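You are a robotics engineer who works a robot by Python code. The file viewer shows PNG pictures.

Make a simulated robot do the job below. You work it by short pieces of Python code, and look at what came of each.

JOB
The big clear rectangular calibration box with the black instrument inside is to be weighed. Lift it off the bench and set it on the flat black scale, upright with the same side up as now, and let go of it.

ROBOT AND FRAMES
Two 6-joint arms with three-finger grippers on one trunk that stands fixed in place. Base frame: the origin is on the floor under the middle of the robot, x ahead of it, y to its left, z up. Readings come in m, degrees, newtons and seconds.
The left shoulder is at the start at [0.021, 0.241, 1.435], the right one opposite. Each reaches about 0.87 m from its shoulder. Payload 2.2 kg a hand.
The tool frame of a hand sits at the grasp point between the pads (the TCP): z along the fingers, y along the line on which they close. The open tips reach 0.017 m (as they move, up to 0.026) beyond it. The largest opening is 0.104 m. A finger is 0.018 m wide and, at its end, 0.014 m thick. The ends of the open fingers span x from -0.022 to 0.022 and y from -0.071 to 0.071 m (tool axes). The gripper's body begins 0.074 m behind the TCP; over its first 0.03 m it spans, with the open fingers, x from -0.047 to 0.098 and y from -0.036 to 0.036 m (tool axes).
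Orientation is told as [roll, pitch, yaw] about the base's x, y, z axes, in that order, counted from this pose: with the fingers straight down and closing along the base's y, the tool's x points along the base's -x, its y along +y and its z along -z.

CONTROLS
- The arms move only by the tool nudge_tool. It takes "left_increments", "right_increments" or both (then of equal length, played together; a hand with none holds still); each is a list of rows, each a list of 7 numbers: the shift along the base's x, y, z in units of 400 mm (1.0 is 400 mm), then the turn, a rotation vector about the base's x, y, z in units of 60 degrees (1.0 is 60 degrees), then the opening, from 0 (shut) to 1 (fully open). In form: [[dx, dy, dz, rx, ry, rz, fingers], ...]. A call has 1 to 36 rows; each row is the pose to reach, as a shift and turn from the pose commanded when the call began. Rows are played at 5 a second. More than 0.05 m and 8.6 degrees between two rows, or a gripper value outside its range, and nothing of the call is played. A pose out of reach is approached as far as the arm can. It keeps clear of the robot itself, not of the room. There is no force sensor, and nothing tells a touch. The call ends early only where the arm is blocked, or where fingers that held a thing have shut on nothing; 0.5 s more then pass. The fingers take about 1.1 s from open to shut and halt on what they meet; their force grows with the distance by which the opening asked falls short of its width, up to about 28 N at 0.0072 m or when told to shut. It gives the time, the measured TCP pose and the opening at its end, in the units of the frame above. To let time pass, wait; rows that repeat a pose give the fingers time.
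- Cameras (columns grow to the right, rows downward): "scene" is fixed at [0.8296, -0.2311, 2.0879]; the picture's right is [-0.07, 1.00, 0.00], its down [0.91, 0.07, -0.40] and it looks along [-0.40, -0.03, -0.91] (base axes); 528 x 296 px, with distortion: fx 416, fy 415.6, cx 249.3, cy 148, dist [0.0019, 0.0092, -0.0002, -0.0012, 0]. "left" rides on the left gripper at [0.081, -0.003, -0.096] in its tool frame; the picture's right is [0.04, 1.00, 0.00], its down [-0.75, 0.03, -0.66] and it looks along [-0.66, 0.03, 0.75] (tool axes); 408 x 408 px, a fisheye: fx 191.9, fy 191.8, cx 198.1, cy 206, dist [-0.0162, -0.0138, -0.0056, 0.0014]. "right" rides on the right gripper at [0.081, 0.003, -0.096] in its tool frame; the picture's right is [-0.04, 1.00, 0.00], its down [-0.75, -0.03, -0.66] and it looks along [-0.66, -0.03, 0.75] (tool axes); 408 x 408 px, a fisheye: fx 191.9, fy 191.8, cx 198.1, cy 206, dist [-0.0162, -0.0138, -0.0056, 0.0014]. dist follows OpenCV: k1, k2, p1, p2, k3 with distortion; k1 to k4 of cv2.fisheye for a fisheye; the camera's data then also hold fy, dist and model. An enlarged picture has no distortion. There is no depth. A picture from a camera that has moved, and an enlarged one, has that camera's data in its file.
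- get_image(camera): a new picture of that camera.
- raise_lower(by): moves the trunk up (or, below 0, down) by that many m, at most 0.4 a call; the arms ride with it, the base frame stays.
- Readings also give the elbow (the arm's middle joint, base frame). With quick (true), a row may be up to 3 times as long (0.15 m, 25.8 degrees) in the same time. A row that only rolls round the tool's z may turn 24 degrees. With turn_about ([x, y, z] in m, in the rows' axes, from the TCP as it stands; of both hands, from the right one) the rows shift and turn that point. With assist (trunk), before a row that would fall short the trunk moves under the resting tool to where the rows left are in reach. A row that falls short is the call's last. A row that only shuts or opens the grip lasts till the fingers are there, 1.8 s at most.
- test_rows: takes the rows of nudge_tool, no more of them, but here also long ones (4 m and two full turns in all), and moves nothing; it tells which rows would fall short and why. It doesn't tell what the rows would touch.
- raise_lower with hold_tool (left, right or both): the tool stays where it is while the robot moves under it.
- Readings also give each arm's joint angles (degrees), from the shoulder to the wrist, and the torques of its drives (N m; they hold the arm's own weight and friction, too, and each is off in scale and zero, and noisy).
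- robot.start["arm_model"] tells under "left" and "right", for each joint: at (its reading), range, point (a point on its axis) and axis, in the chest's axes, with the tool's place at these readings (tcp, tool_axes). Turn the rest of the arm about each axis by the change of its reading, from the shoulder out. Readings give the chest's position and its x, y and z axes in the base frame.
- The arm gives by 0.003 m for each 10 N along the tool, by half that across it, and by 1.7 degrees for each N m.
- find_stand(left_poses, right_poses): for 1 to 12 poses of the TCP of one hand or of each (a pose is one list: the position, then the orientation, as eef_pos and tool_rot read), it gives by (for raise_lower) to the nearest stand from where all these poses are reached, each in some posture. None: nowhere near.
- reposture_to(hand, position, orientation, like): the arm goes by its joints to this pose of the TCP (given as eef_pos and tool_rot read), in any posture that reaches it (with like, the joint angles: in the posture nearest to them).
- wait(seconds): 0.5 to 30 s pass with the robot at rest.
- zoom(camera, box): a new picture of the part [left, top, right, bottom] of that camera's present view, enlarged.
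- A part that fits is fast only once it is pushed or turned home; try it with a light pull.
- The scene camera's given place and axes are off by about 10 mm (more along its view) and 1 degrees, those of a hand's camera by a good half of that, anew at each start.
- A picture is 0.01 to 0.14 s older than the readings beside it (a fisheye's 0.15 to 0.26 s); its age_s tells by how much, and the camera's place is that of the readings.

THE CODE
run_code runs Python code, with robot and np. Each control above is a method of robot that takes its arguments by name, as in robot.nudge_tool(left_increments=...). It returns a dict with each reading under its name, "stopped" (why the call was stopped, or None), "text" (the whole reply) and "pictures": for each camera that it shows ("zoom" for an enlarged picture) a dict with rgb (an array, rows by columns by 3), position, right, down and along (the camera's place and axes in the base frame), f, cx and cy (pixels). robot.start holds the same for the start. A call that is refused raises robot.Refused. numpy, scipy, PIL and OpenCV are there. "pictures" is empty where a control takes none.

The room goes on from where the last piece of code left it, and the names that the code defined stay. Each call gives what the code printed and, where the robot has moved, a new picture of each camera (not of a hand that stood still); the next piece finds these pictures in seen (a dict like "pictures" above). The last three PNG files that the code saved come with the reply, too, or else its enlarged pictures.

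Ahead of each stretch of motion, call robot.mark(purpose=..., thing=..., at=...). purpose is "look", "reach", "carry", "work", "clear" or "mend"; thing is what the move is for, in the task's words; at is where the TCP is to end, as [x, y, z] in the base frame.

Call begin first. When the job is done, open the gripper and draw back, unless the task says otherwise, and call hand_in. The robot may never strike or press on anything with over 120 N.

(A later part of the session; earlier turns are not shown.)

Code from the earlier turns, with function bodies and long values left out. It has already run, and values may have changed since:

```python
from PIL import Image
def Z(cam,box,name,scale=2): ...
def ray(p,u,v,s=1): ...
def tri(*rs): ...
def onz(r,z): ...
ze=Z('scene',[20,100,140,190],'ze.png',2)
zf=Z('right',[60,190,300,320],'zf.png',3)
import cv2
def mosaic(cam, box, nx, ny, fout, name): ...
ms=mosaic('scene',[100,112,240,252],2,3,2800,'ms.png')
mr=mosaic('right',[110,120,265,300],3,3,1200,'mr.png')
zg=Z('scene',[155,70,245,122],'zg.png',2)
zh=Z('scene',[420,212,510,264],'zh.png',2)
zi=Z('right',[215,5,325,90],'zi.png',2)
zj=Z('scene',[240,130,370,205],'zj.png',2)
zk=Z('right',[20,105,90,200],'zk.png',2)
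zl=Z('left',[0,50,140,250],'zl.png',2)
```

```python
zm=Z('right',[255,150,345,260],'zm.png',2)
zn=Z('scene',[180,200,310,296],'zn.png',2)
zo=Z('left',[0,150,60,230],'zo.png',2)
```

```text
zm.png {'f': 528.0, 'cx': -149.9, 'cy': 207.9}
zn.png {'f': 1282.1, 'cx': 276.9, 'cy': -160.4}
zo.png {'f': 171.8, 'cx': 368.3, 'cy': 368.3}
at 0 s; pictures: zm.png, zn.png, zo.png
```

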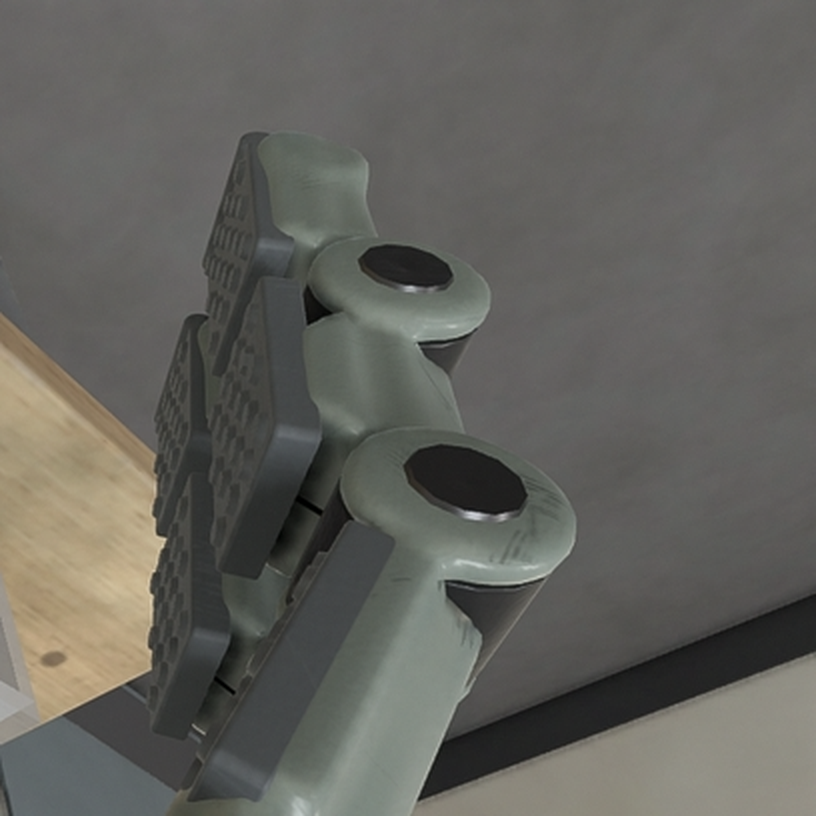

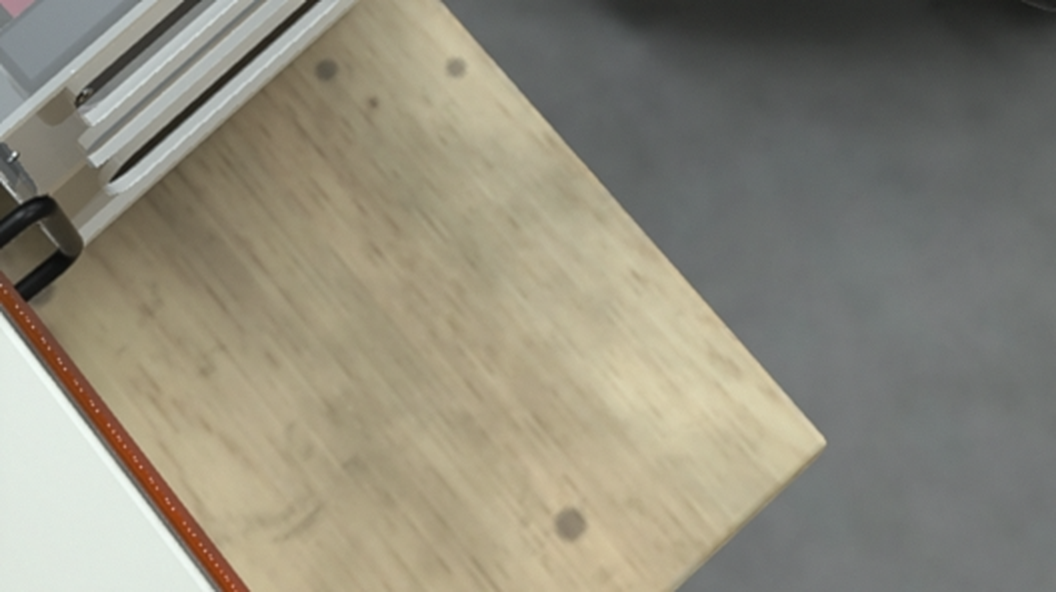

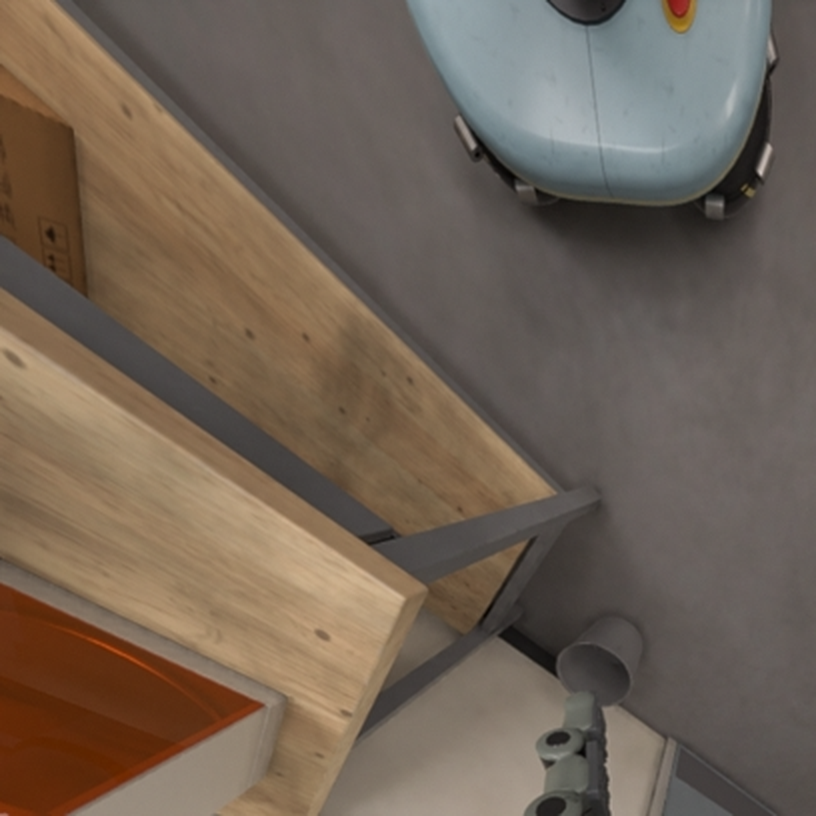

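```python
from scipy.spatial.transform import Rotation as Rot
from scipy.optimize import least_squares
R0=np.diag([-1.,1,-1])
def toolR(rpy): return Rot.from_euler('xyz',rpy,degrees=True).as_matrix()@R0
def rpy_of(R): return Rot.from_matrix(R@R0.T).as_euler('xyz',degrees=True)
S=robot.start
TR=(np.array(S['right_eef_pos']),toolR(S['right_tool_rot']));TL=(np.array(S['left_eef_pos']),toolR(S['left_tool_rot']))
def corr(p,c,Rt=np.eye(3)):
    q=dict(p);R=Rot.from_rotvec(Rt@c[3:6]).as_matrix()
    q['position']=np.array(p['position'])+Rt@c[:3]
    for k in('right','down','along'):q[k]=R@np.array(p[k])
    return q
def proj(p,X,s=1):
    d=np.array(X)-p['position'];z=d@p['along']
    u=p['f']*(d@p['right'])/z+p['cx'];v=p['f']*(d@p['down'])/z+p['cy']
    return np.stack([(u+.5)*s-.5,(v+.5)*s-.5],-1)
obs={ # name: list of (cam, pic,u,v,scale)
'T1':[('s',ms,569,60,1),('r',mr,295,510,1)],
'T2':[('s',ms,896,386,1),('r',mr,1098,985,1)],
'T3':[('s',ms,134,405,1),('r',zf,282,584,3)],
'B2':[('s',ms,914,553,1),('r',mr,962,487,1)],
'k1':[('s',ms,967,679,1),('r',mr,1022,603,1),('l',zo,14,358,2)],
'k2':[('s',zn,570,523,2),('r',mr,1113,931,1),('l',zo,322,635,2)],
'bc':[('s',zn,826,441,2),('l',zo,407,596,2)],
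'lab1':[('s',ms,615,342,1),('r',mr,541,572,1)],
'red1':[('s',ms,543,503,1),('r',mr,508,773,1)],
'red2':[('s',ms,554,561,1),('r',mr,556,835,1)],
'red3':[('s',ms,478,625,1),('r',mr,496,889,1)],
'Tb':[('s',ze,511,497,2),('r',zf,158,264,3)],
'd2':[('s',ze,484,452,2),('r',zf,110,233,3)],
'd3':[('s',ze,450,497,2),('r',zf,117,265,3)],
'd1':[('s',ze,378,394,2),('r',zk,393,750,2)],
'red':[('s',zj,728,279,2),('r',zi,283,371,2)],
'seam':[('s',zj,510,306,2),('r',zi,191,400,2),('l',zo,586,26,2)],
'rol':[('s',zj,758,546,2),('l',zo,714,206,2)],
'rol2':[('s',zj,205,505,2),('l',zo,526,193,2)],
}
names=list(obs)
X0=np.array([tri(*[ray(o[1],*o[2:]) for o in obs[n]])[0] for n in names])
def knuck(g):
    w,pitch,y1,z1,y2,z2=g
    P=lambda T,v:T[0]+T[1]@np.array(v)
    return [('s',zg,253,323,2,P(TR,[-w,-y1,z1])),('s',zg,229,388,2,P(TR,[-w,-y2,z2])),
     ('s',zg,744,411,2,P(TR,[-w-pitch,y1,z1])),('s',zg,793,480,2,P(TR,[-w-pitch,y2,z2])),
     ('s',zh,293,369,2,P(TL,[-w,-y1,z1])),('s',zh,180,394,2,P(TL,[-w,-y2,z2])),
     ('r',zf,372,469,3,P(TR,[w,-y1,z1])),('r',zf,392,333,3,P(TR,[w,-y2,z2])),
     ('r',zm,466,479,2,P(TR,[w+pitch,y1,z1])),('r',zm,405,265,2,P(TR,[w+pitch,y2,z2])),
     ('l',zl,506,743,2,P(TL,[w,-y1,z1])),('l',zl,513,679,2,P(TL,[w,-y2,z2]))]
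def angres(p,u,v,s,X):
    o,d=ray(p,u,v,s);e=X-o;n=np.linalg.norm(e)
    return np.cross(d,e/n),n
def res(x,show=False):
    C={'s':(x[:6],np.eye(3)),'r':(x[6:12],TR[1]),'l':(x[12:18],TL[1])};g=x[18:24];X=x[24:].reshape(-1,3)
    r=[x[:3]/.012,x[3:6]/.015,x[6:9]/.005,x[9:12]/.009,x[12:15]/.005,x[15:18]/.009,(g-[.011,.013,.063,-.04,.064,-.011])/[.002,.0005,.01,.01,.005,.01]]
    sig={'s':.0006,'r':.002,'l':.002}
    for n,P in zip(names,X):
        for c,p,u,v,s in obs[n]:
            e,d=angres(corr(p,*C[c]),u,v,s,P);r.append(e/sig[c])
            if show:print(n,c,round(np.linalg.norm(e)*d*1000,1),end='; ')
        if show:print(P)
    for c,p,u,v,s,P in knuck(g):
        e,d=angres(corr(p,*C[c]),u,v,s,P);r.append(e*d/.0007)
        if show:print('kn',c,round(np.linalg.norm(e)*d*1000,1))
    I=lambda n:X[names.index(n)]
    r.append(np.array([I('k1')[2]-I('k2')[2],I('k1')[2]-I('bc')[2],I('T1')[2]-I('T2')[2],I('T1')[2]-I('T3')[2],I('seam')[1]])/.001)
    return np.concatenate(r)
x0=np.r_[np.zeros(18),[.011,.013,.063,-.04,.064,-.011],X0.ravel()]
sol=least_squares(res,x0,loss='soft_l1');res(sol.x,True)
cs,cr,cl=sol.x[:6],sol.x[6:12],sol.x[12:18]
print(cs,cr,cl,sol.x[18:24],sol.cost)
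PT=dict(zip(names,sol.x[24:].reshape(-1,3)))
```

```text
T1 s 1.4; T1 r 0.3; [ 0.324  -0.447   1.0991]
T2 s 0.2; T2 r 0.2; [ 0.4508 -0.3068  1.0986]
T3 s 0.5; T3 r 1.0; [ 0.4815 -0.5876  1.1007]
B2 s 0.0; B2 r 0.1; [ 0.4511 -0.3069  0.9008]
k1 s 0.3; k1 r 0.7; k1 l 0.2; [ 0.5048 -0.279   0.896 ]
k2 s 0.3; k2 r 0.6; k2 l 0.4; [ 0.7056 -0.2113  0.8965]
bc s 0.5; bc l 1.8; [ 0.6615 -0.0992  0.8943]
lab1 s 0.3; lab1 r 0.2; [ 0.4044 -0.4316  1.0063]
red1 s 0.5; red1 r 0.5; [ 0.4761 -0.4508  1.0065]
red2 s 0.7; red2 r 0.8; [ 0.5009 -0.4409  1.0091]
red3 s 2.2; red3 r 2.4; [ 0.5288 -0.4657  1.0068]
Tb s 0.1; Tb r 0.2; [ 0.4389 -0.7445  0.9167]
d2 s 0.2; d2 r 0.4; [ 0.418  -0.7625  0.9145]
d3 s 0.1; d3 r 0.1; [ 0.4402 -0.7726  0.9143]
d1 s 0.0; d1 r 0.1; [ 0.3938 -0.8174  0.9146]
red s 0.3; red r 1.1; [0.0744 0.1285 0.267 ]
seam s 0.4; seam r 0.9; seam l 1.4; [0.0971 0.     0.2541]
rol s 0.1; rol l 0.2; [0.1997 0.1691 0.1464]
rol2 s 0.1; rol2 l 0.3; [ 0.1987 -0.1708  0.1423]
kn s 0.2
kn s 0.1
kn s 0.1
kn s 0.2
kn s 0.1
kn s 0.3
kn r 0.2
kn r 0.2
kn r 0.2
kn r 0.1
kn l 0.1
kn l 0.3
[ 0.0037  0.0034 -0.0129  0.0155  0.0093  0.0016] [-0.0035 -0.0044 -0.0019  0.0102  0.0106  0.0036] [ 0.0039 -0.0033  0.0002  0.0108  0.0125 -0.004 ] [ 0.0097  0.013   0.0538 -0.0396  0.0631 -0.0111] 20.443114606501453
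at 0 s; pictures: none, as the robot has not moved
```

```python
T1,T2,T3=PT['T1'],PT['T2'],PT['T3']
a1=np.arctan2(*(T2-T1)[[1,0]]);a2=np.arctan2(*(T3-T1)[[1,0]])+np.pi/2
ang=(a1+a2)/2;print(np.degrees([a1,a2]),np.linalg.norm(T2-T1),np.linalg.norm(T3-T1))
U=np.array([np.cos(ang),np.sin(ang),0]);V=np.array([np.sin(ang),-np.cos(ang),0]);W=np.array([0,0,1.])
ZT=1.099
C=(T2+T3)/2;C[2]=ZT;print('centre',C,U,V)
msc=corr(ms,cs);mrc=corr(mr,cr,TR[1])
def rect(p,O,A,B,ra,rb,ppm=3000,grid=0.02):
    a=np.arange(ra[0],ra[1],1/ppm);b=np.arange(rb[0],rb[1],1/ppm)
    G=O+a[None,:,None]*A+b[:,None,None]*B
    uv=proj(p,G).astype(np.float32)
    im=cv2.remap(p['rgb'],uv[...,0],uv[...,1],cv2.INTER_CUBIC)
    ov=im.copy()
    for t in np.arange(np.ceil(ra[0]/grid),ra[1]/grid)*grid:
        x=int((t-ra[0])*ppm);cv2.line(ov,(x,0),(x,im.shape[0]),(0,255,0),1);cv2.putText(im,'%d'%round(t*1000),(x+1,11),0,.4,(255,255,0),1);cv2.putText(ov,'%d'%round(t*1000),(x+1,11),0,.4,(255,255,0),1)
    for t in np.arange(np.ceil(rb[0]/grid),rb[1]/grid)*grid:
        y=int((t-rb[0])*ppm);cv2.line(ov,(0,y),(im.shape[1],y),(0,255,0),1);cv2.putText(im,'%d'%round(t*1000),(1,y-1),0,.4,(255,255,0),1);cv2.putText(ov,'%d'%round(t*1000),(1,y-1),0,.4,(255,255,0),1)
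    return cv2.addWeighted(im,.75,ov,.25,0)
Image.fromarray(np.hstack([rect(p,C,U,V,(-.12,.12),(-.13,.13)) for p in(msc,mrc)])).save('top.png')
Image.fromarray(np.hstack([rect(mrc,C-V*.1055,U,-W,(-.12,.12),(-.02,.22)),rect(msc,C+U*.0945,V,-W,(-.12,.12),(-.02,.22))])).save('walls.png')
```

```text
[47.8835 48.2395] 0.18907752612993245 0.2111076298023555
centre [ 0.4661 -0.4472  1.099 ] [0.6683 0.7439 0.    ] [ 0.7439 -0.6683  0.    ]
at 0 s; pictures: top.png, walls.png
```

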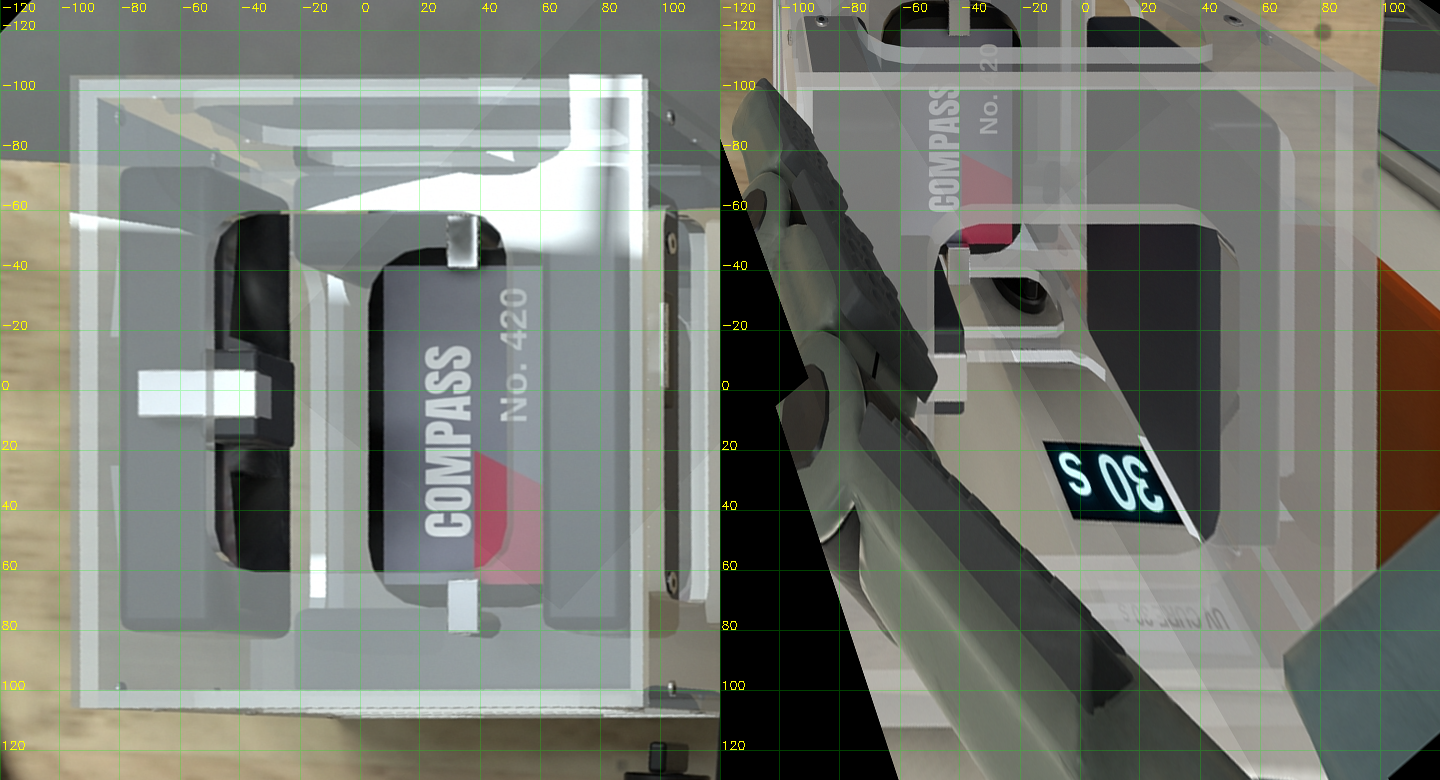

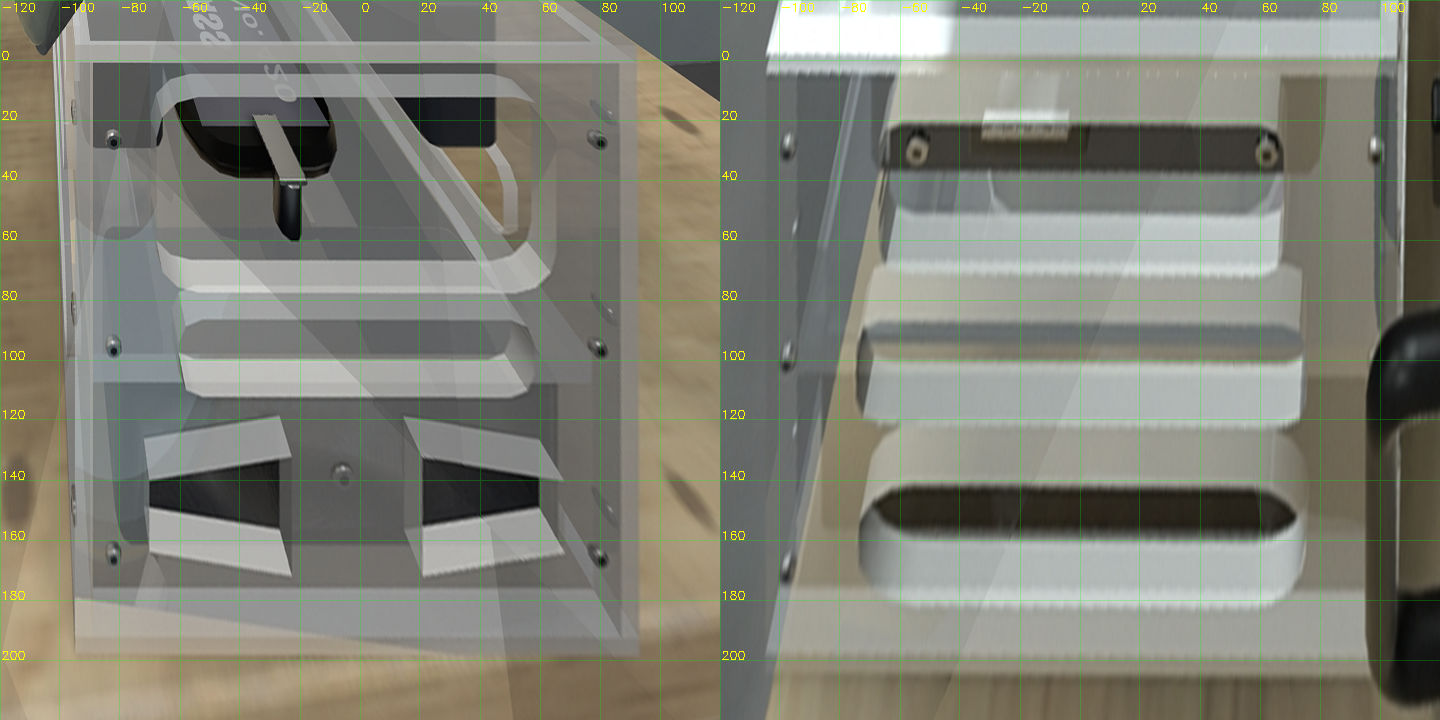

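```python
zec=corr(ze,cs);ZS=0.9145
sa=np.radians(-24.0);SL=np.array([np.cos(sa),np.sin(sa),0]);SW=np.array([-np.sin(sa),np.cos(sa),0])
SC=onz(ray(zec,530,305,2),ZS);print(SC)
Image.fromarray(rect(zec,SC,SW,SL,(-.13,.13),(-.15,.15))).save('scale.png')
sc_full=robot.zoom(camera='scene',box=[0,130,296,296])['pictures']['zoom']
Image.fromarray(sc_full['rgb']).resize((1584,888),Image.LANCZOS).save('full.png')
print('UV corner',tri(ray(msc,277,701),ray(corr(zf,cr,TR[1]),361,776,3)))
print('clip',tri(ray(msc,473,322),ray(mrc,337,946)))
P=SC-SL*.035
print(robot.find_stand(left_poses=[[0.31,-0.66,1.08,-80,0,0]]))
print(robot.find_stand(right_poses=[[C[0],C[1],1.06,0,0,48],[C[0],C[1],1.16,0,0,48],[P[0],P[1],1.08,0,0,66],[P[0],P[1],1.08,0,0,-24],[P[0],P[1],1.22,0,0,66],[P[0],P[1],1.22,0,0,-24]]))
```

```text
[ 0.3444 -0.7595  0.9145]
UV corner (array([ 0.5801, -0.5382,  1.1345]), [0.0363, 0.0363])
clip (array([ 0.4363, -0.4691,  1.0955]), [0.0002, 0.0002])
{'stopped': None, 'text': 'by: None', 'by': None, 'pictures': {}}
{'stopped': None, 'text': 'by: None', 'by': None, 'pictures': {}}
at 0 s; pictures: scene, scale.png, full.png
```

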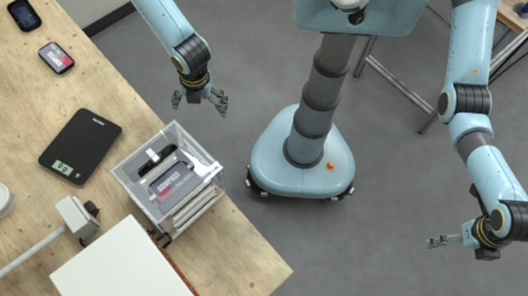

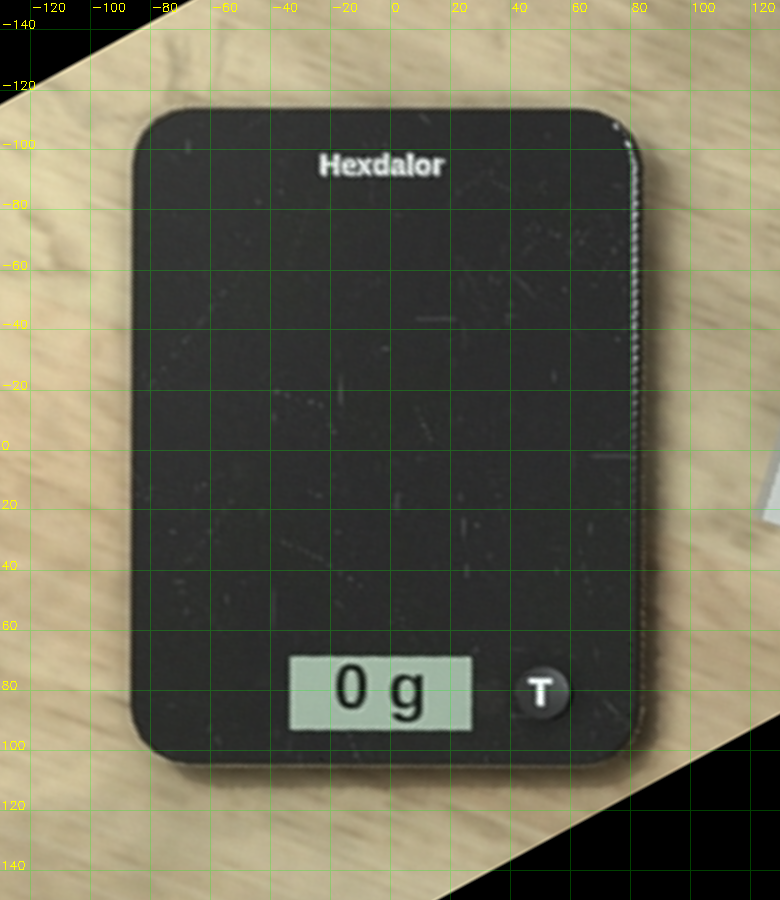

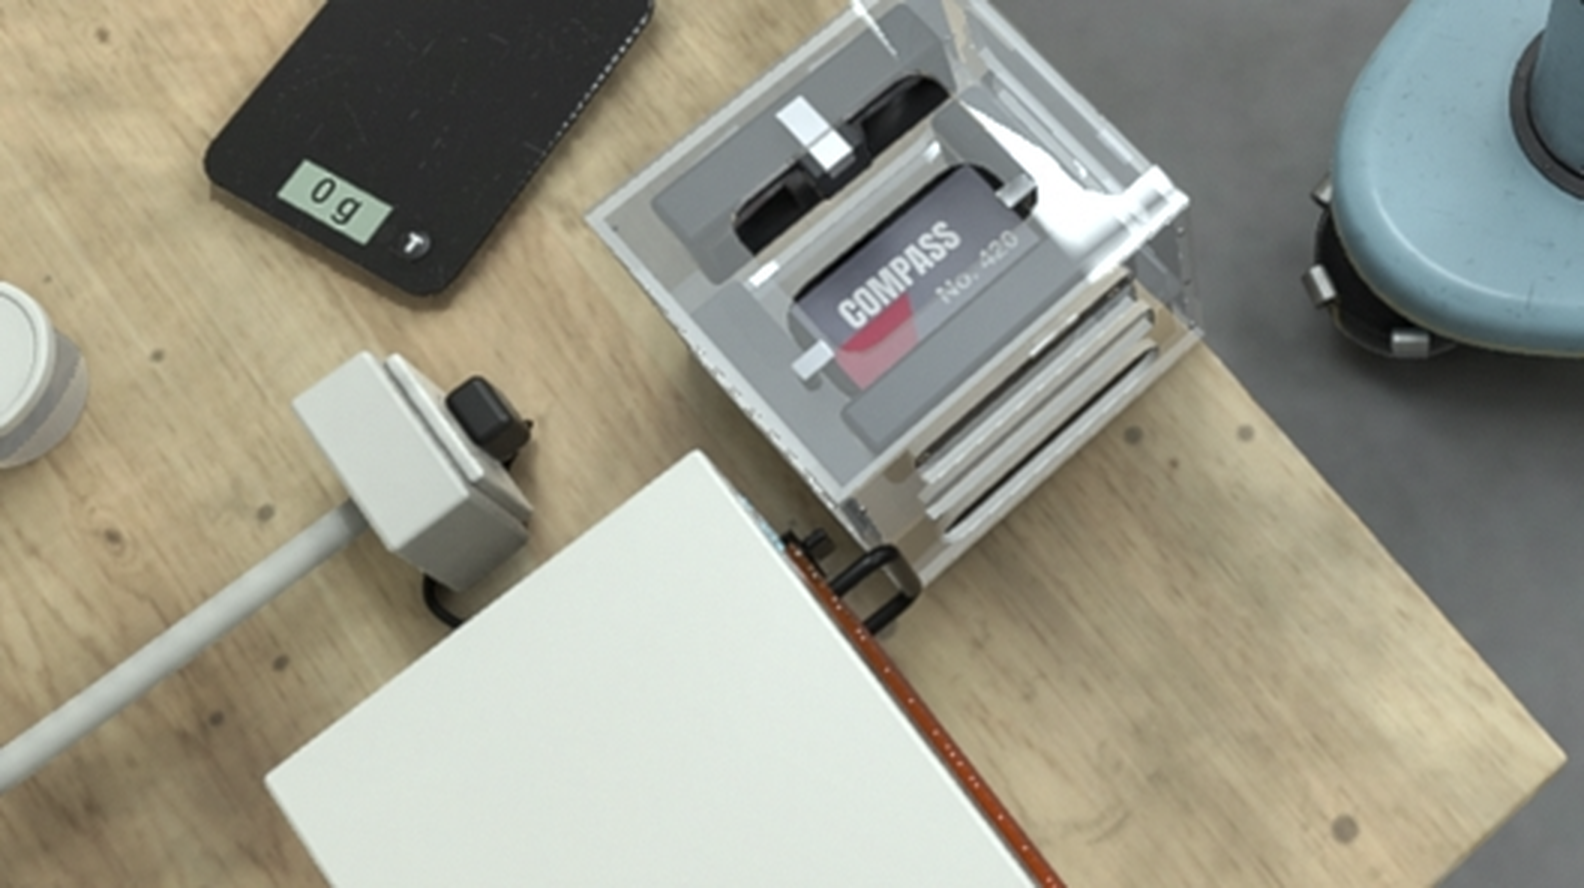

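```python
AM=S['arm_model']['right']
def fk(q,chest=None,full=False):
    cp=np.array(S['chest position']) if chest is None else np.array(chest);CA=np.array(S['chest axes']).T
    R=np.eye(3);t=np.zeros(3);pts=[]
    for i in range(7):
        p=np.array(AM['point'][i]);a=np.array(AM['axis'][i]);pts.append(cp+CA@(R@p+t))
        if np.linalg.norm(a)<.5:continue
        Ri=Rot.from_rotvec(a/np.linalg.norm(a)*np.radians(q[i]-AM['at'][i])).as_matrix()
        t=t+R@(p-Ri@p);R=R@Ri
    out=cp+CA@(R@np.array(AM['tcp'])+t),CA@R@np.array(AM['tool_axes']).T
    return out+(np.array(pts),) if full else out
idx=[0,1,3,4,5,6];rg=np.array(AM['range'])[idx]
def ik(p,R,q0,chest=None):
    def f(x):
        q=np.zeros(7);q[idx]=x;a,b=fk(q,chest);return np.r_[(a-p)*1000,np.degrees(Rot.from_matrix(b@R.T).as_rotvec())*3]
    s=least_squares(f,np.clip(np.array(q0,float)[idx],rg[:,0]+.01,rg[:,1]-.01),bounds=(rg[:,0],rg[:,1]))
    q=np.zeros(7);q[idx]=s.x;return q,np.linalg.norm(s.fun)
q0=S['right_joint angles']
for ps in [[C[0],C[1],1.06,0,0,48],[C[0],C[1],1.16,0,0,48],[P[0],P[1],1.08,0,0,66],[P[0],P[1],1.08,0,0,-24],[P[0],P[1],1.14,0,0,-24],[P[0],P[1],1.18,0,0,66],[P[0],P[1],1.22,0,0,-24]]:
    q,e=ik(np.array(ps[:3]),toolR(ps[3:]),q0)
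    print(np.round(ps,3),q.round(1),round(e,1),fk(q,full=True)[2][3],robot.find_stand(right_poses=[ps])['by'])
```

```text
[ 0.466 -0.447  1.06   0.     0.    48.   ] [-62.7 147.    0.   88.5 149.3 -28.1 -50.5] 2.1 [ 0.2904 -0.4283  1.5386] 0.0
[ 0.466 -0.447  1.16   0.     0.    48.   ] [-47.  144.1   0.   94.1 141.3 -39.6 -44.3] 0.0 [ 0.245  -0.4425  1.6009] 0.0
[ 0.312 -0.745  1.08   0.     0.    66.   ] [ -51.2  105.5    0.    61.1  131.   -52.9 -101.7] 0.0 [ 0.1111 -0.5721  1.4675] 0.0
[  0.312  -0.745   1.08    0.      0.    -24.   ] [ -0.4  74.5   0.   61.1  76.6 -82.2  -4. ] 0.0 [ 0.0501 -0.5721  1.3423] 0.0
[  0.312  -0.745   1.14    0.      0.    -24.   ] [-15.5  90.    0.   65.   96.8 -76.1  -1.9] 1.1 [ 0.0498 -0.5845  1.4259] -0.2
[ 0.312 -0.745  1.18   0.     0.    66.   ] [ -7.9  90.    0.   64.2  93.7 -84.2 -92. ] 5.5 [ 0.0506 -0.5845  1.4298] 0.1
[  0.312  -0.745   1.22    0.      0.    -24.   ] [ -0.2  90.    0.   63.9  90.4 -91.5  -2.1] 7.1 [ 0.0509 -0.5845  1.4339] -0.1
at 0 s; pictures: scene
```

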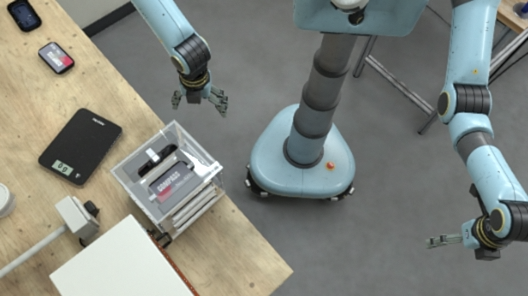

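```python
SCc=SC+SL*(-.0048)+SW*(-.003);print('scale centre',SCc)
P=SC+SW*(-.003)+SL*(.060-.0945);print(P)
path=[[C[0],C[1],1.15,48],[C[0],C[1],1.06,48],[C[0],C[1],1.11,48],[.39,-.5,1.11,40],[.33,-.62,1.11,10],[P[0],P[1],1.11,-24],[P[0],P[1],1.078,-24],[P[0],P[1],1.17,-24],[P[0],P[1],1.22,-24]]
for nm,qs,dzs in(('up',[-20,135,0,95,110,-60,-20],[0,-.05,-.1,-.2,-.25,-.3]),('down',[10,35,0,90,40,-100,-30],[0,.04,.08,.11])):
    for dz in dzs:
        print(nm,dz);q=qs
        ch=np.array(S['chest position'])+[0,0,dz]
        for p in path:
            q,e=ik(np.array(p[:3]),toolR([0,0,p[3]]),qs,ch)
            print('   ',np.round(p,3),q.round(0),round(e,1),fk(q,ch,True)[2][3].round(2))
```

```text
05
    [ 0.466 -0.447  1.15  48.   ] [-41. 144.   0.  95. 141. -45. -44.] 0.0 [ 0.23 -0.45  1.57]
    [ 0.466 -0.447  1.06  48.   ] [-55. 146.   0.  92. 144. -34. -46.] 0.0 [ 0.27 -0.44  1.52]
    [ 0.466 -0.447  1.11  48.   ] [-47. 144.   0.  94. 141. -40. -44.] 0.0 [ 0.25 -0.44  1.55]
    [ 0.39 -0.5   1.11 40.  ] [-32. 119.   0. 104. 110. -52. -25.] 0.0 [ 0.14 -0.54  1.51]
    [ 0.33 -0.62  1.11 10.  ] [-11.  90.   0.  88.  91. -84. -12.] 19.5 [ 0.05 -0.58  1.38]
    [  0.312  -0.748   1.11  -24.   ] [-12.  90.   0.  64.  95. -80.  -3.] 3.1 [ 0.05 -0.58  1.38]
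    [  0.312  -0.748   1.078 -24.   ] [ -8.  84.   0.  64.  89. -80.  -2.] 0.0 [ 0.05 -0.58  1.35]
    [  0.312  -0.748   1.17  -24.   ] [ -0.  90.   0.  63.  90. -91.  -3.] 6.6 [ 0.05 -0.58  1.38]
    [  0.312  -0.748   1.22  -24.   ] [  9.  90.   0.  64.  86. -99.  -3.] 4.5 [ 0.05 -0.58  1.39]
up -0.1
    [ 0.466 -0.447  1.15  48.   ] [-35. 144.   0.  95. 141. -51. -44.] 0.0 [ 0.2  -0.45  1.54]
    [ 0.466 -0.447  1.06  48.   ] [-47. 144.   0.  94. 141. -40. -44.] 0.0 [ 0.25 -0.44  1.5 ]
    [ 0.466 -0.447  1.11  48.   ] [-40. 143.   0.  95. 141. -46. -44.] 0.0 [ 0.22 -0.45  1.53]
    [ 0.39 -0.5   1.11 40.  ] [-23. 117.   0. 105. 111. -61. -25.] 0.0 [ 0.11 -0.55  1.47]
    [ 0.33 -0.62  1.11 10.  ] [ -2.  90.   0.  88.  91. -94. -12.] 23.1 [ 0.05 -0.58  1.33]
    [  0.312  -0.748   1.11  -24.   ] [ -2.  90.   0.  63.  91. -90.  -3.] 6.5 [ 0.05 -0.58  1.33]
    [  0.312  -0.748   1.078 -24.   ] [ -8.  90.   0.  64.  94. -84.  -3.] 4.8 [ 0.05 -0.58  1.33]
    [  0.312  -0.748   1.17  -24.   ] [  9.  90.   0.  64.  86. -99.  -3.] 4.5 [ 0.05 -0.58  1.34]
    [  0.312  -0.748   1.22  -24.   ] [   7.   97.    0.   64.   93. -100.   -2.] 0.0 [ 0.05 -0.58  1.38]
up -0.2
    [ 0.466 -0.447  1.15  48.   ] [-25. 146.   0.  91. 146. -64. -48.] 0.0 [ 0.17 -0.43  1.48]
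    [ 0.466 -0.447  1.06  48.   ] [-34. 144.   0.  95. 142. -52. -45.] 0.0 [ 0.2  -0.44  1.45]
    [ 0.466 -0.447  1.11  48.   ] [-29. 145.   0.  93. 144. -59. -46.] 0.0 [ 0.18 -0.44  1.47]
    [ 0.39 -0.5   1.11 40.  ] [-11. 121.   0. 103. 118. -73. -29.] 0.0 [ 0.08 -0.53  1.4 ]
    [ 0.33 -0.62  1.11 10.  ] [  15.   90.    0.   89.   90. -109.  -11.] 16.0 [ 0.05 -0.58  1.24]
    [  0.312  -0.748   1.11  -24.   ] [  12.   93.    0.   64.   88. -102.   -2.] 0.0 [ 0.05 -0.58  1.26]
    [  0.312  -0.748   1.078 -24.   ] [  11.   90.    0.   64.   85. -101.   -3.] 3.8 [ 0.05 -0.58  1.24]
    [  0.312  -0.748   1.17  -24.   ] [ -1. 107.   0.  60. 105. -98.  -5.] 0.0 [ 0.05 -0.57  1.33]
    [  0.312  -0.748   1.22  -24.   ] [ -6. 114.   0.  53. 114. -99.  -9.] 0.0 [ 0.07 -0.55  1.37]
up -0.25
    [ 0.466 -0.447  1.15  48.   ] [-21. 147.   0.  87. 148. -70. -50.] 4.9 [ 0.15 -0.43  1.44]
    [ 0.466 -0.447  1.06  48.   ] [-29. 145.   0.  93. 144. -59. -46.] 0.0 [ 0.18 -0.44  1.42]
    [ 0.466 -0.447  1.11  48.   ] [-25. 147.   0.  90. 147. -65. -48.] 0.0 [ 0.17 -0.43  1.43]
    [ 0.39 -0.5   1.11 40.  ] [ -8. 126.   0. 100. 124. -77. -32.] 0.0 [ 0.08 -0.52  1.38]
    [ 0.33 -0.62  1.11 10.  ] [  24.   90.    0.   89.   90. -115.  -11.] 5.2 [ 0.05 -0.58  1.2 ]
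    [  0.312  -0.748   1.11  -24.   ] [  0. 105.   0.  61. 103. -98.  -5.] 0.0 [ 0.05 -0.57  1.27]
    [  0.312  -0.748   1.078 -24.   ] [  5.  99.   0.  63.  96. -99.  -3.] 0.0 [ 0.05 -0.58  1.24]
    [  0.312  -0.748   1.17  -24.   ] [ -6. 114.   0.  53. 114. -99.  -9.] 0.0 [ 0.07 -0.55  1.32]
    [  0.312  -0.748   1.22  -24.   ] [ -13.  121.    0.   44.  122. -102.  -15.] 0.0 [ 0.09 -0.53  1.35]
up -0.3
    [ 0.466 -0.447  1.15  48.   ] [-17. 147.   0.  84. 151. -75. -52.] 15.2 [ 0.14 -0.43  1.4 ]
    [ 0.466 -0.447  1.06  48.   ] [-25. 147.   0.  90. 147. -65. -48.] 0.0 [ 0.17 -0.43  1.38]
    [ 0.466 -0.447  1.11  48.   ] [-20. 147.   0.  87. 149. -71. -50.] 6.7 [ 0.15 -0.43  1.39]
    [ 0.39 -0.5   1.11 40.  ] [ -6. 131.   0.  96. 130. -81. -36.] 0.0 [ 0.07 -0.5   1.35]
    [ 0.33 -0.62  1.11 10.  ] [  13.  106.    0.   86.  106. -104.  -14.] 0.0 [ 0.03 -0.57  1.24]
    [  0.312  -0.748   1.11  -24.   ] [ -5. 113.   0.  55. 112. -98.  -8.] 0.0 [ 0.06 -0.56  1.26]
    [  0.312  -0.748   1.078 -24.   ] [ -2. 108.   0.  59. 107. -98.  -6.] 0.0 [ 0.05 -0.57  1.24]
    [  0.312  -0.748   1.17  -24.   ] [ -13.  121.    0.   44.  122. -102.  -15.] 0.0 [ 0.09 -0.53  1.3 ]
    [  0.312  -0.748   1.22  -24.   ] [ -24.  128.    0.   27.  130. -108.  -24.] 0.0 [ 0.13 -0.51  1.31]
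down 0
    [ 0.466 -0.447  1.15  48.   ] [  25.   41.    0.   97.   45. -115.  -42.] 19.3 [ 0.16 -0.47  1.21]
    [ 0.466 -0.447  1.06  48.   ] [  23.   32.    0.   88.   32. -112.  -49.] 0.0 [ 0.16 -0.43  1.18]
    [ 0.466 -0.447  1.11  48.   ] [  25.   36.    0.   93.   38. -115.  -46.] 7.9 [ 0.16 -0.44  1.2 ]
    [ 0.39 -0.5   1.11 40.  ] [   9.   57.    0.  102.   59. -105.  -30.] 0.0 [ 0.08 -0.53  1.25]
    [ 0.33 -0.62  1.11 10.  ] [-19.  90.   0.  89.  91. -74. -11.] 11.3 [ 0.05 -0.58  1.42]
    [  0.312  -0.748   1.11  -24.   ] [ -4.  80.   0.  63.  83. -82.  -3.] 0.0 [ 0.05 -0.58  1.37]
    [  0.312  -0.748   1.078 -24.   ] [  1.  74.   0.  60.  76. -82.  -5.] 0.0 [ 0.05 -0.57  1.34]
    [  0.312  -0.748   1.17  -24.   ] [-10.  90.   0.  64.  95. -82.  -3.] 4.1 [ 0.05 -0.58  1.43]
    [  0.312  -0.748   1.22  -24.   ] [ -0.  90.   0.  63.  90. -91.  -3.] 6.6 [ 0.05 -0.58  1.43]
down 0.04
    [ 0.466 -0.447  1.15  48.   ] [  25.   36.    0.   93.   38. -115.  -46.] 7.9 [ 0.16 -0.44  1.24]
    [ 0.466 -0.447  1.06  48.   ] [  21.   30.    0.   84.   30. -106.  -51.] 0.0 [ 0.16 -0.42  1.21]
    [ 0.466 -0.447  1.11  48.   ] [  24.   33.    0.   89.   33. -113.  -49.] 0.0 [ 0.16 -0.43  1.22]
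    [ 0.39 -0.5   1.11 40.  ] [   7.   53.    0.   99.   54. -102.  -33.] 0.0 [ 0.08 -0.51  1.27]
    [ 0.33 -0.62  1.11 10.  ] [-26.  90.   0.  89.  91. -64. -11.] 1.3 [ 0.05 -0.58  1.46]
    [  0.312  -0.748   1.11  -24.   ] [  2.  73.   0.  59.  74. -82.  -5.] 0.0 [ 0.05 -0.57  1.37]
    [  0.312  -0.748   1.078 -24.   ] [  5.  68.   0.  55.  69. -82.  -8.] 0.0 [ 0.06 -0.56  1.35]
    [  0.312  -0.748   1.17  -24.   ] [ -9.  85.   0.  64.  90. -79.  -2.] 0.0 [ 0.05 -0.58  1.44]
    [  0.312  -0.748   1.22  -24.   ] [ -8.  90.   0.  64.  94. -84.  -3.] 5.0 [ 0.05 -0.58  1.47]
down 0.08
    [ 0.466 -0.447  1.15  48.   ] [  24.   33.    0.   89.   33. -113.  -49.] 0.0 [ 0.16 -0.43  1.26]
    [ 0.466 -0.447  1.06  48.   ] [  20.   28.    0.   79.   27. -101.  -53.] 0.0 [ 0.15 -0.4   1.24]
    [ 0.466 -0.447  1.11  48.   ] [  22.   31.    0.   85.   30. -108.  -51.] 0.0 [ 0.16 -0.42  1.25]
    [ 0.39 -0.5   1.11 40.  ] [  6.  49.   0.  95.  49. -99. -36.] 0.0 [ 0.07 -0.5   1.29]
    [ 0.33 -0.62  1.11 10.  ] [-13.  72.   0.  86.  73. -76. -14.] 0.0 [ 0.03 -0.57  1.41]
    [  0.312  -0.748   1.11  -24.   ] [  6.  66.   0.  54.  67. -81.  -9.] 0.0 [ 0.06 -0.56  1.38]
    [  0.312  -0.748   1.078 -24.   ] [ 10.  62.   0.  49.  62. -80. -12.] 0.0 [ 0.08 -0.54  1.36]
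    [  0.312  -0.748   1.17  -24.   ] [ -1.  76.   0.  61.  78. -82.  -4.] 0.0 [ 0.05 -0.57  1.43]
    [  0.312  -0.748   1.22  -24.   ] [-16.  90.   0.  64.  97. -76.  -2.] 0.5 [ 0.05 -0.58  1.51]
down 0.11
    [ 0.466 -0.447  1.15  48.   ] [  22.   31.    0.   86.   31. -109.  -50.] 0.0 [ 0.16 -0.42  1.28]
    [ 0.466 -0.447  1.06  48.   ] [ 20.  27.   0.  75.  25. -96. -55.] 0.0 [ 0.15 -0.4   1.27]
    [ 0.466 -0.447  1.11  48.   ] [  21.   29.    0.   82.   28. -103.  -52.] 0.0 [ 0.15 -0.41  1.27]
    [ 0.39 -0.5   1.11 40.  ] [  5.  45.   0.  92.  46. -97. -39.] 0.0 [ 0.07 -0.49  1.31]
    [ 0.33 -0.62  1.11 10.  ] [ -9.  66.   0.  82.  67. -78. -17.] 0.0 [ 0.03 -0.55  1.4 ]
    [  0.312  -0.748   1.11  -24.   ] [ 10.  62.   0.  49.  62. -80. -12.] 0.0 [ 0.08 -0.55  1.39]
    [  0.312  -0.748   1.078 -24.   ] [ 14.  58.   0.  42.  58. -77. -16.] 0.0 [ 0.09 -0.53  1.37]
    [  0.312  -0.748   1.17  -24.   ] [  3.  71.   0.  58.  72. -82.  -6.] 0.0 [ 0.06 -0.57  1.43]
    [  0.312  -0.748   1.22  -24.   ] [ -4.  80.   0.  63.  83. -82.  -3.] 0.0 [ 0.05 -0.58  1.48]
at 0 s; pictures: none, as the robot has not moved
```

```python
zlc=corr(zl,cl,TL[1]);fc=corr(sc_full,cs)
b=onz(ray(zlc,262,642,2),.896);t=tri((b,W),ray(zlc,62,756,2));print('machine corner',b,t)
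zt=t[0][2]
uv=lambda X:np.array([(X-C)@U,(X-C)@V,X[2]])
print('top corners',uv(onz(ray(fc,698,449,3),zt)),uv(onz(ray(fc,1030,885,3),zt)),uv(b))
for z in(1.05,1.08,1.11):print('handle',uv(onz(ray(msc,527,820),z)),uv(onz(ray(msc,441,866),z)))
zfc=corr(zf,cr,TR[1])
print('socket',tri(ray(fc,293,404,3),ray(zfc,179,488,3)),tri(ray(fc,363,352,3),ray(zfc,192,458,3)),tri(ray(fc,478,376,3),ray(zfc,292,432,3)))
print('bench edge',uv(onz(ray(msc,420,3),.896)),uv(onz(ray(msc,1080,750),.896)))
ch=np.array(S['chest position'])+[0,0,.11]
for zz in(1.16,1.18):
    qe,e=ik(np.array([C[0],C[1],zz]),toolR([0,0,48]),[22,31,0,86,31,-109,-50],ch);print(qe,e)
    for s in np.linspace(0,1,11):
        p,R=fk(np.array(q0)*(1-s)+qe*s,ch);print(p,uv(p),rpy_of(R).round(0))
```

```text
machine corner [ 0.7938 -0.3206  0.896 ] (array([ 0.7947, -0.3202,  1.0794]), [0.001, 0.001])
top corners [0.0235 0.1349 1.0794] [0.2711 0.1487 1.0794] [0.3131 0.1592 0.896 ]
handle [0.112  0.0967 1.05  ] [0.1035 0.13   1.05  ]
handle [0.1207 0.0976 1.08  ] [0.1124 0.1299 1.08  ]
handle [0.1294 0.0985 1.11  ] [0.1214 0.1298 1.11  ]
socket (array([ 0.5534, -0.7496,  0.9938]), [0.0, 0.0]) (array([ 0.524 , -0.722 ,  0.9949]), [0.0007, 0.0007]) (array([ 0.5255, -0.6714,  0.9746]), [0.0022, 0.0022])
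bench edge [-0.2738 -0.1211  0.896 ] [ 0.207  -0.0976  0.896 ]
[  22.7448   31.9496    0.       87.24     31.3863 -110.2372  -49.5755] 3.430226048078708e-13
[ 0.3055 -0.3771  1.2622] [-0.0552 -0.1663  1.2622] [ 0. -0.  0.]
[ 0.3409 -0.4125  1.2699] [-0.0578 -0.1163  1.2699] [-3. -6.  6.]
[ 0.3685 -0.4484  1.2752] [-0.0661 -0.0718  1.2752] [ -6. -10.  10.]
[ 0.3887 -0.4821  1.2758] [-0.0777 -0.0342  1.2758] [-10. -12.  15.]
[ 0.403  -0.5106  1.2701] [-0.0894 -0.0046  1.2701] [-13. -13.  18.]
[ 0.4133 -0.531   1.2577] [-0.0977  0.0167  1.2577] [-15. -11.  21.]
[ 0.4218 -0.5406  1.2394] [-0.0991  0.0294  1.2394] [-15.  -9.  25.]
[ 0.4305 -0.5375  1.2173] [-0.091   0.0338  1.2173] [-13.  -6.  28.]
[ 0.4406 -0.5206  1.1944] [-0.0717  0.0301  1.1944] [-10.  -4.  33.]
[ 0.4527 -0.4902  1.1742] [-0.041   0.0187  1.1742] [-6. -1. 40.]
[ 0.4661 -0.4472  1.16  ] [ 0.   -0.    1.16] [ 0.  0. 48.]
[  23.9161   32.854     0.       88.9736   32.6198 -112.8945  -48.6233] 2.477632078050374e-12
[ 0.3055 -0.3771  1.2622] [-0.0552 -0.1663  1.2622] [ 0. -0.  0.]
[ 0.3399 -0.412   1.2707] [-0.0582 -0.1174  1.2707] [-3. -6.  6.]
[ 0.3667 -0.4472  1.2768] [-0.0665 -0.0739  1.2768] [ -6. -10.  10.]
[ 0.3865 -0.4801  1.2786] [-0.0776 -0.0372  1.2786] [-10. -12.  15.]
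[ 0.4007 -0.5077  1.2744] [-0.0887 -0.0082  1.2744] [-13. -12.  18.]
[ 0.4112 -0.5274  1.2639] [-0.0964  0.0128  1.2639] [-15. -11.  21.]
[ 0.4201 -0.5366  1.248 ] [-0.0973  0.0256  1.248 ] [-15.  -9.  25.]
[ 0.4292 -0.5337  1.2286] [-0.089   0.0303  1.2286] [-13.  -6.  29.]
[ 0.4398 -0.5176  1.2086] [-0.0699  0.0275  1.2086] [-10.  -3.  34.]
[ 0.4523 -0.4884  1.1914] [-0.0399  0.0172  1.1914] [-5. -1. 40.]
[ 0.4661 -0.4472  1.18  ] [0.   0.   1.18] [ 0.  0. 48.]
at 0 s; pictures: none, as the robot has not moved
```

```python
def show(r):
    for k in('stopped','time_s','right_eef_pos','right_tool_rot','right_width','right_joint angles','right_joint torques','chest position'):print(k,r.get(k))
robot.mark(purpose='reach',thing='calibration box',at=[float(C[0]),float(C[1]),1.17])
r=robot.raise_lower(by=0.11);show(r)
r=robot.reposture_to(hand='right',position=[float(C[0]),float(C[1]),1.17],orientation=[0,0,48.06],like=[23,32,0,88,32,-111,-49]);show(r)
print(r['text'])
```

```text
stopped None
time_s 1.9
right_eef_pos [0.3076, -0.3776, 1.2617]
right_tool_rot [0.1, 0.0, 0.0]
right_width 0.1039
right_joint angles [-27.8, 117.2, 0.0, 132.1, 89.2, -51.9, 49.3]
right_joint torques [10.05, 11.56, -0.53, -0.29, 0.18, 0.06, -0.06]
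chest position [-0.0002, -0.0002, 1.5438]
stopped None
time_s 5.2
right_eef_pos [0.4668, -0.4466, 1.1702]
right_tool_rot [0.0, 0.2, 48.3]
right_width 0.1039
right_joint angles [23.3, 32.1, 0.0, 87.8, 31.4, -111.5, -49.6]
right_joint torques [14.09, 10.14, -0.41, 6.53, 0.17, -0.01, 0.03]
chest position [0.0014, -0.0005, 1.5461]
time_s: 5.2
left_eef_pos: [0.6154, 0.2414, 1.262]
left_tool_rot: [0.0, 0.0, 0.0]
left_width: 0.104
left_joint angles: [53.9, -0.1, 0.0, 61.0, -0.1, -114.9, 0.0]
left_joint torques: [26.64, 0.3, 1.49, 5.38, -0.13, -0.3, 0.04]
left_elbow: [0.312, 0.2425, 1.3692]
right_eef_pos: [0.4668, -0.4466, 1.1702]
right_tool_rot: [0.0, 0.2, 48.3]
right_width: 0.1039
right_joint angles: [23.3, 32.1, 0.0, 87.8, 31.4, -111.5, -49.6]
right_joint torques: [14.09, 10.14, -0.41, 6.53, 0.17, -0.01, 0.03]
right_elbow: [0.1647, -0.4238, 1.2895]
trunk travel left (down, up): [-0.737, 0.005]
chest position: [0.0014, -0.0005, 1.5461]
chest axes: [[1.0, 0.0, 0.0003], [0.0, 1.0, 0.0002], [-0.0003, -0.0002, 1.0]]
at 5 s; pictures: scene, right, left
```

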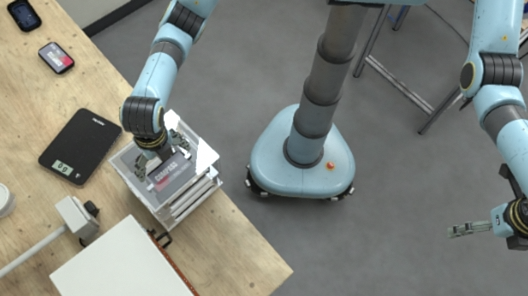

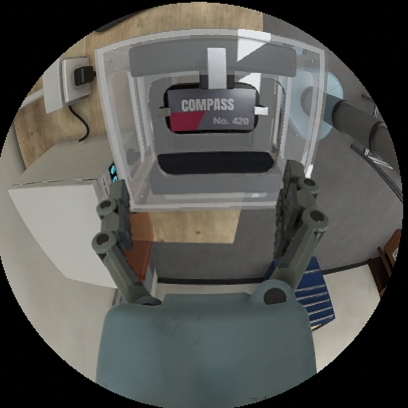

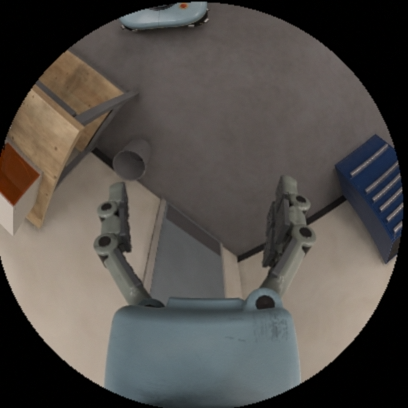

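```python
last=r
def Tnow():return np.array(last['right_eef_pos']),toolR(last['right_tool_rot'])
m2=mosaic('right',[90,25,335,215],3,3,700,'m2.png')
m2c=corr(m2,cr,Tnow()[1])
Image.fromarray(rect(m2c,C,U,V,(-.12,.12),(-.13,.13),4000)).save('top2.png')
z5=Z('right',[135,40,295,195],'z5.png',3)
```

```text
m2.png (1623, 3002, 3) 1500.4407443682665 1500.8896797153025
z5.png {'f': 286.6, 'cx': 151.7, 'cy': 424.3}
at 5 s; pictures: top2.png, z5.png
```

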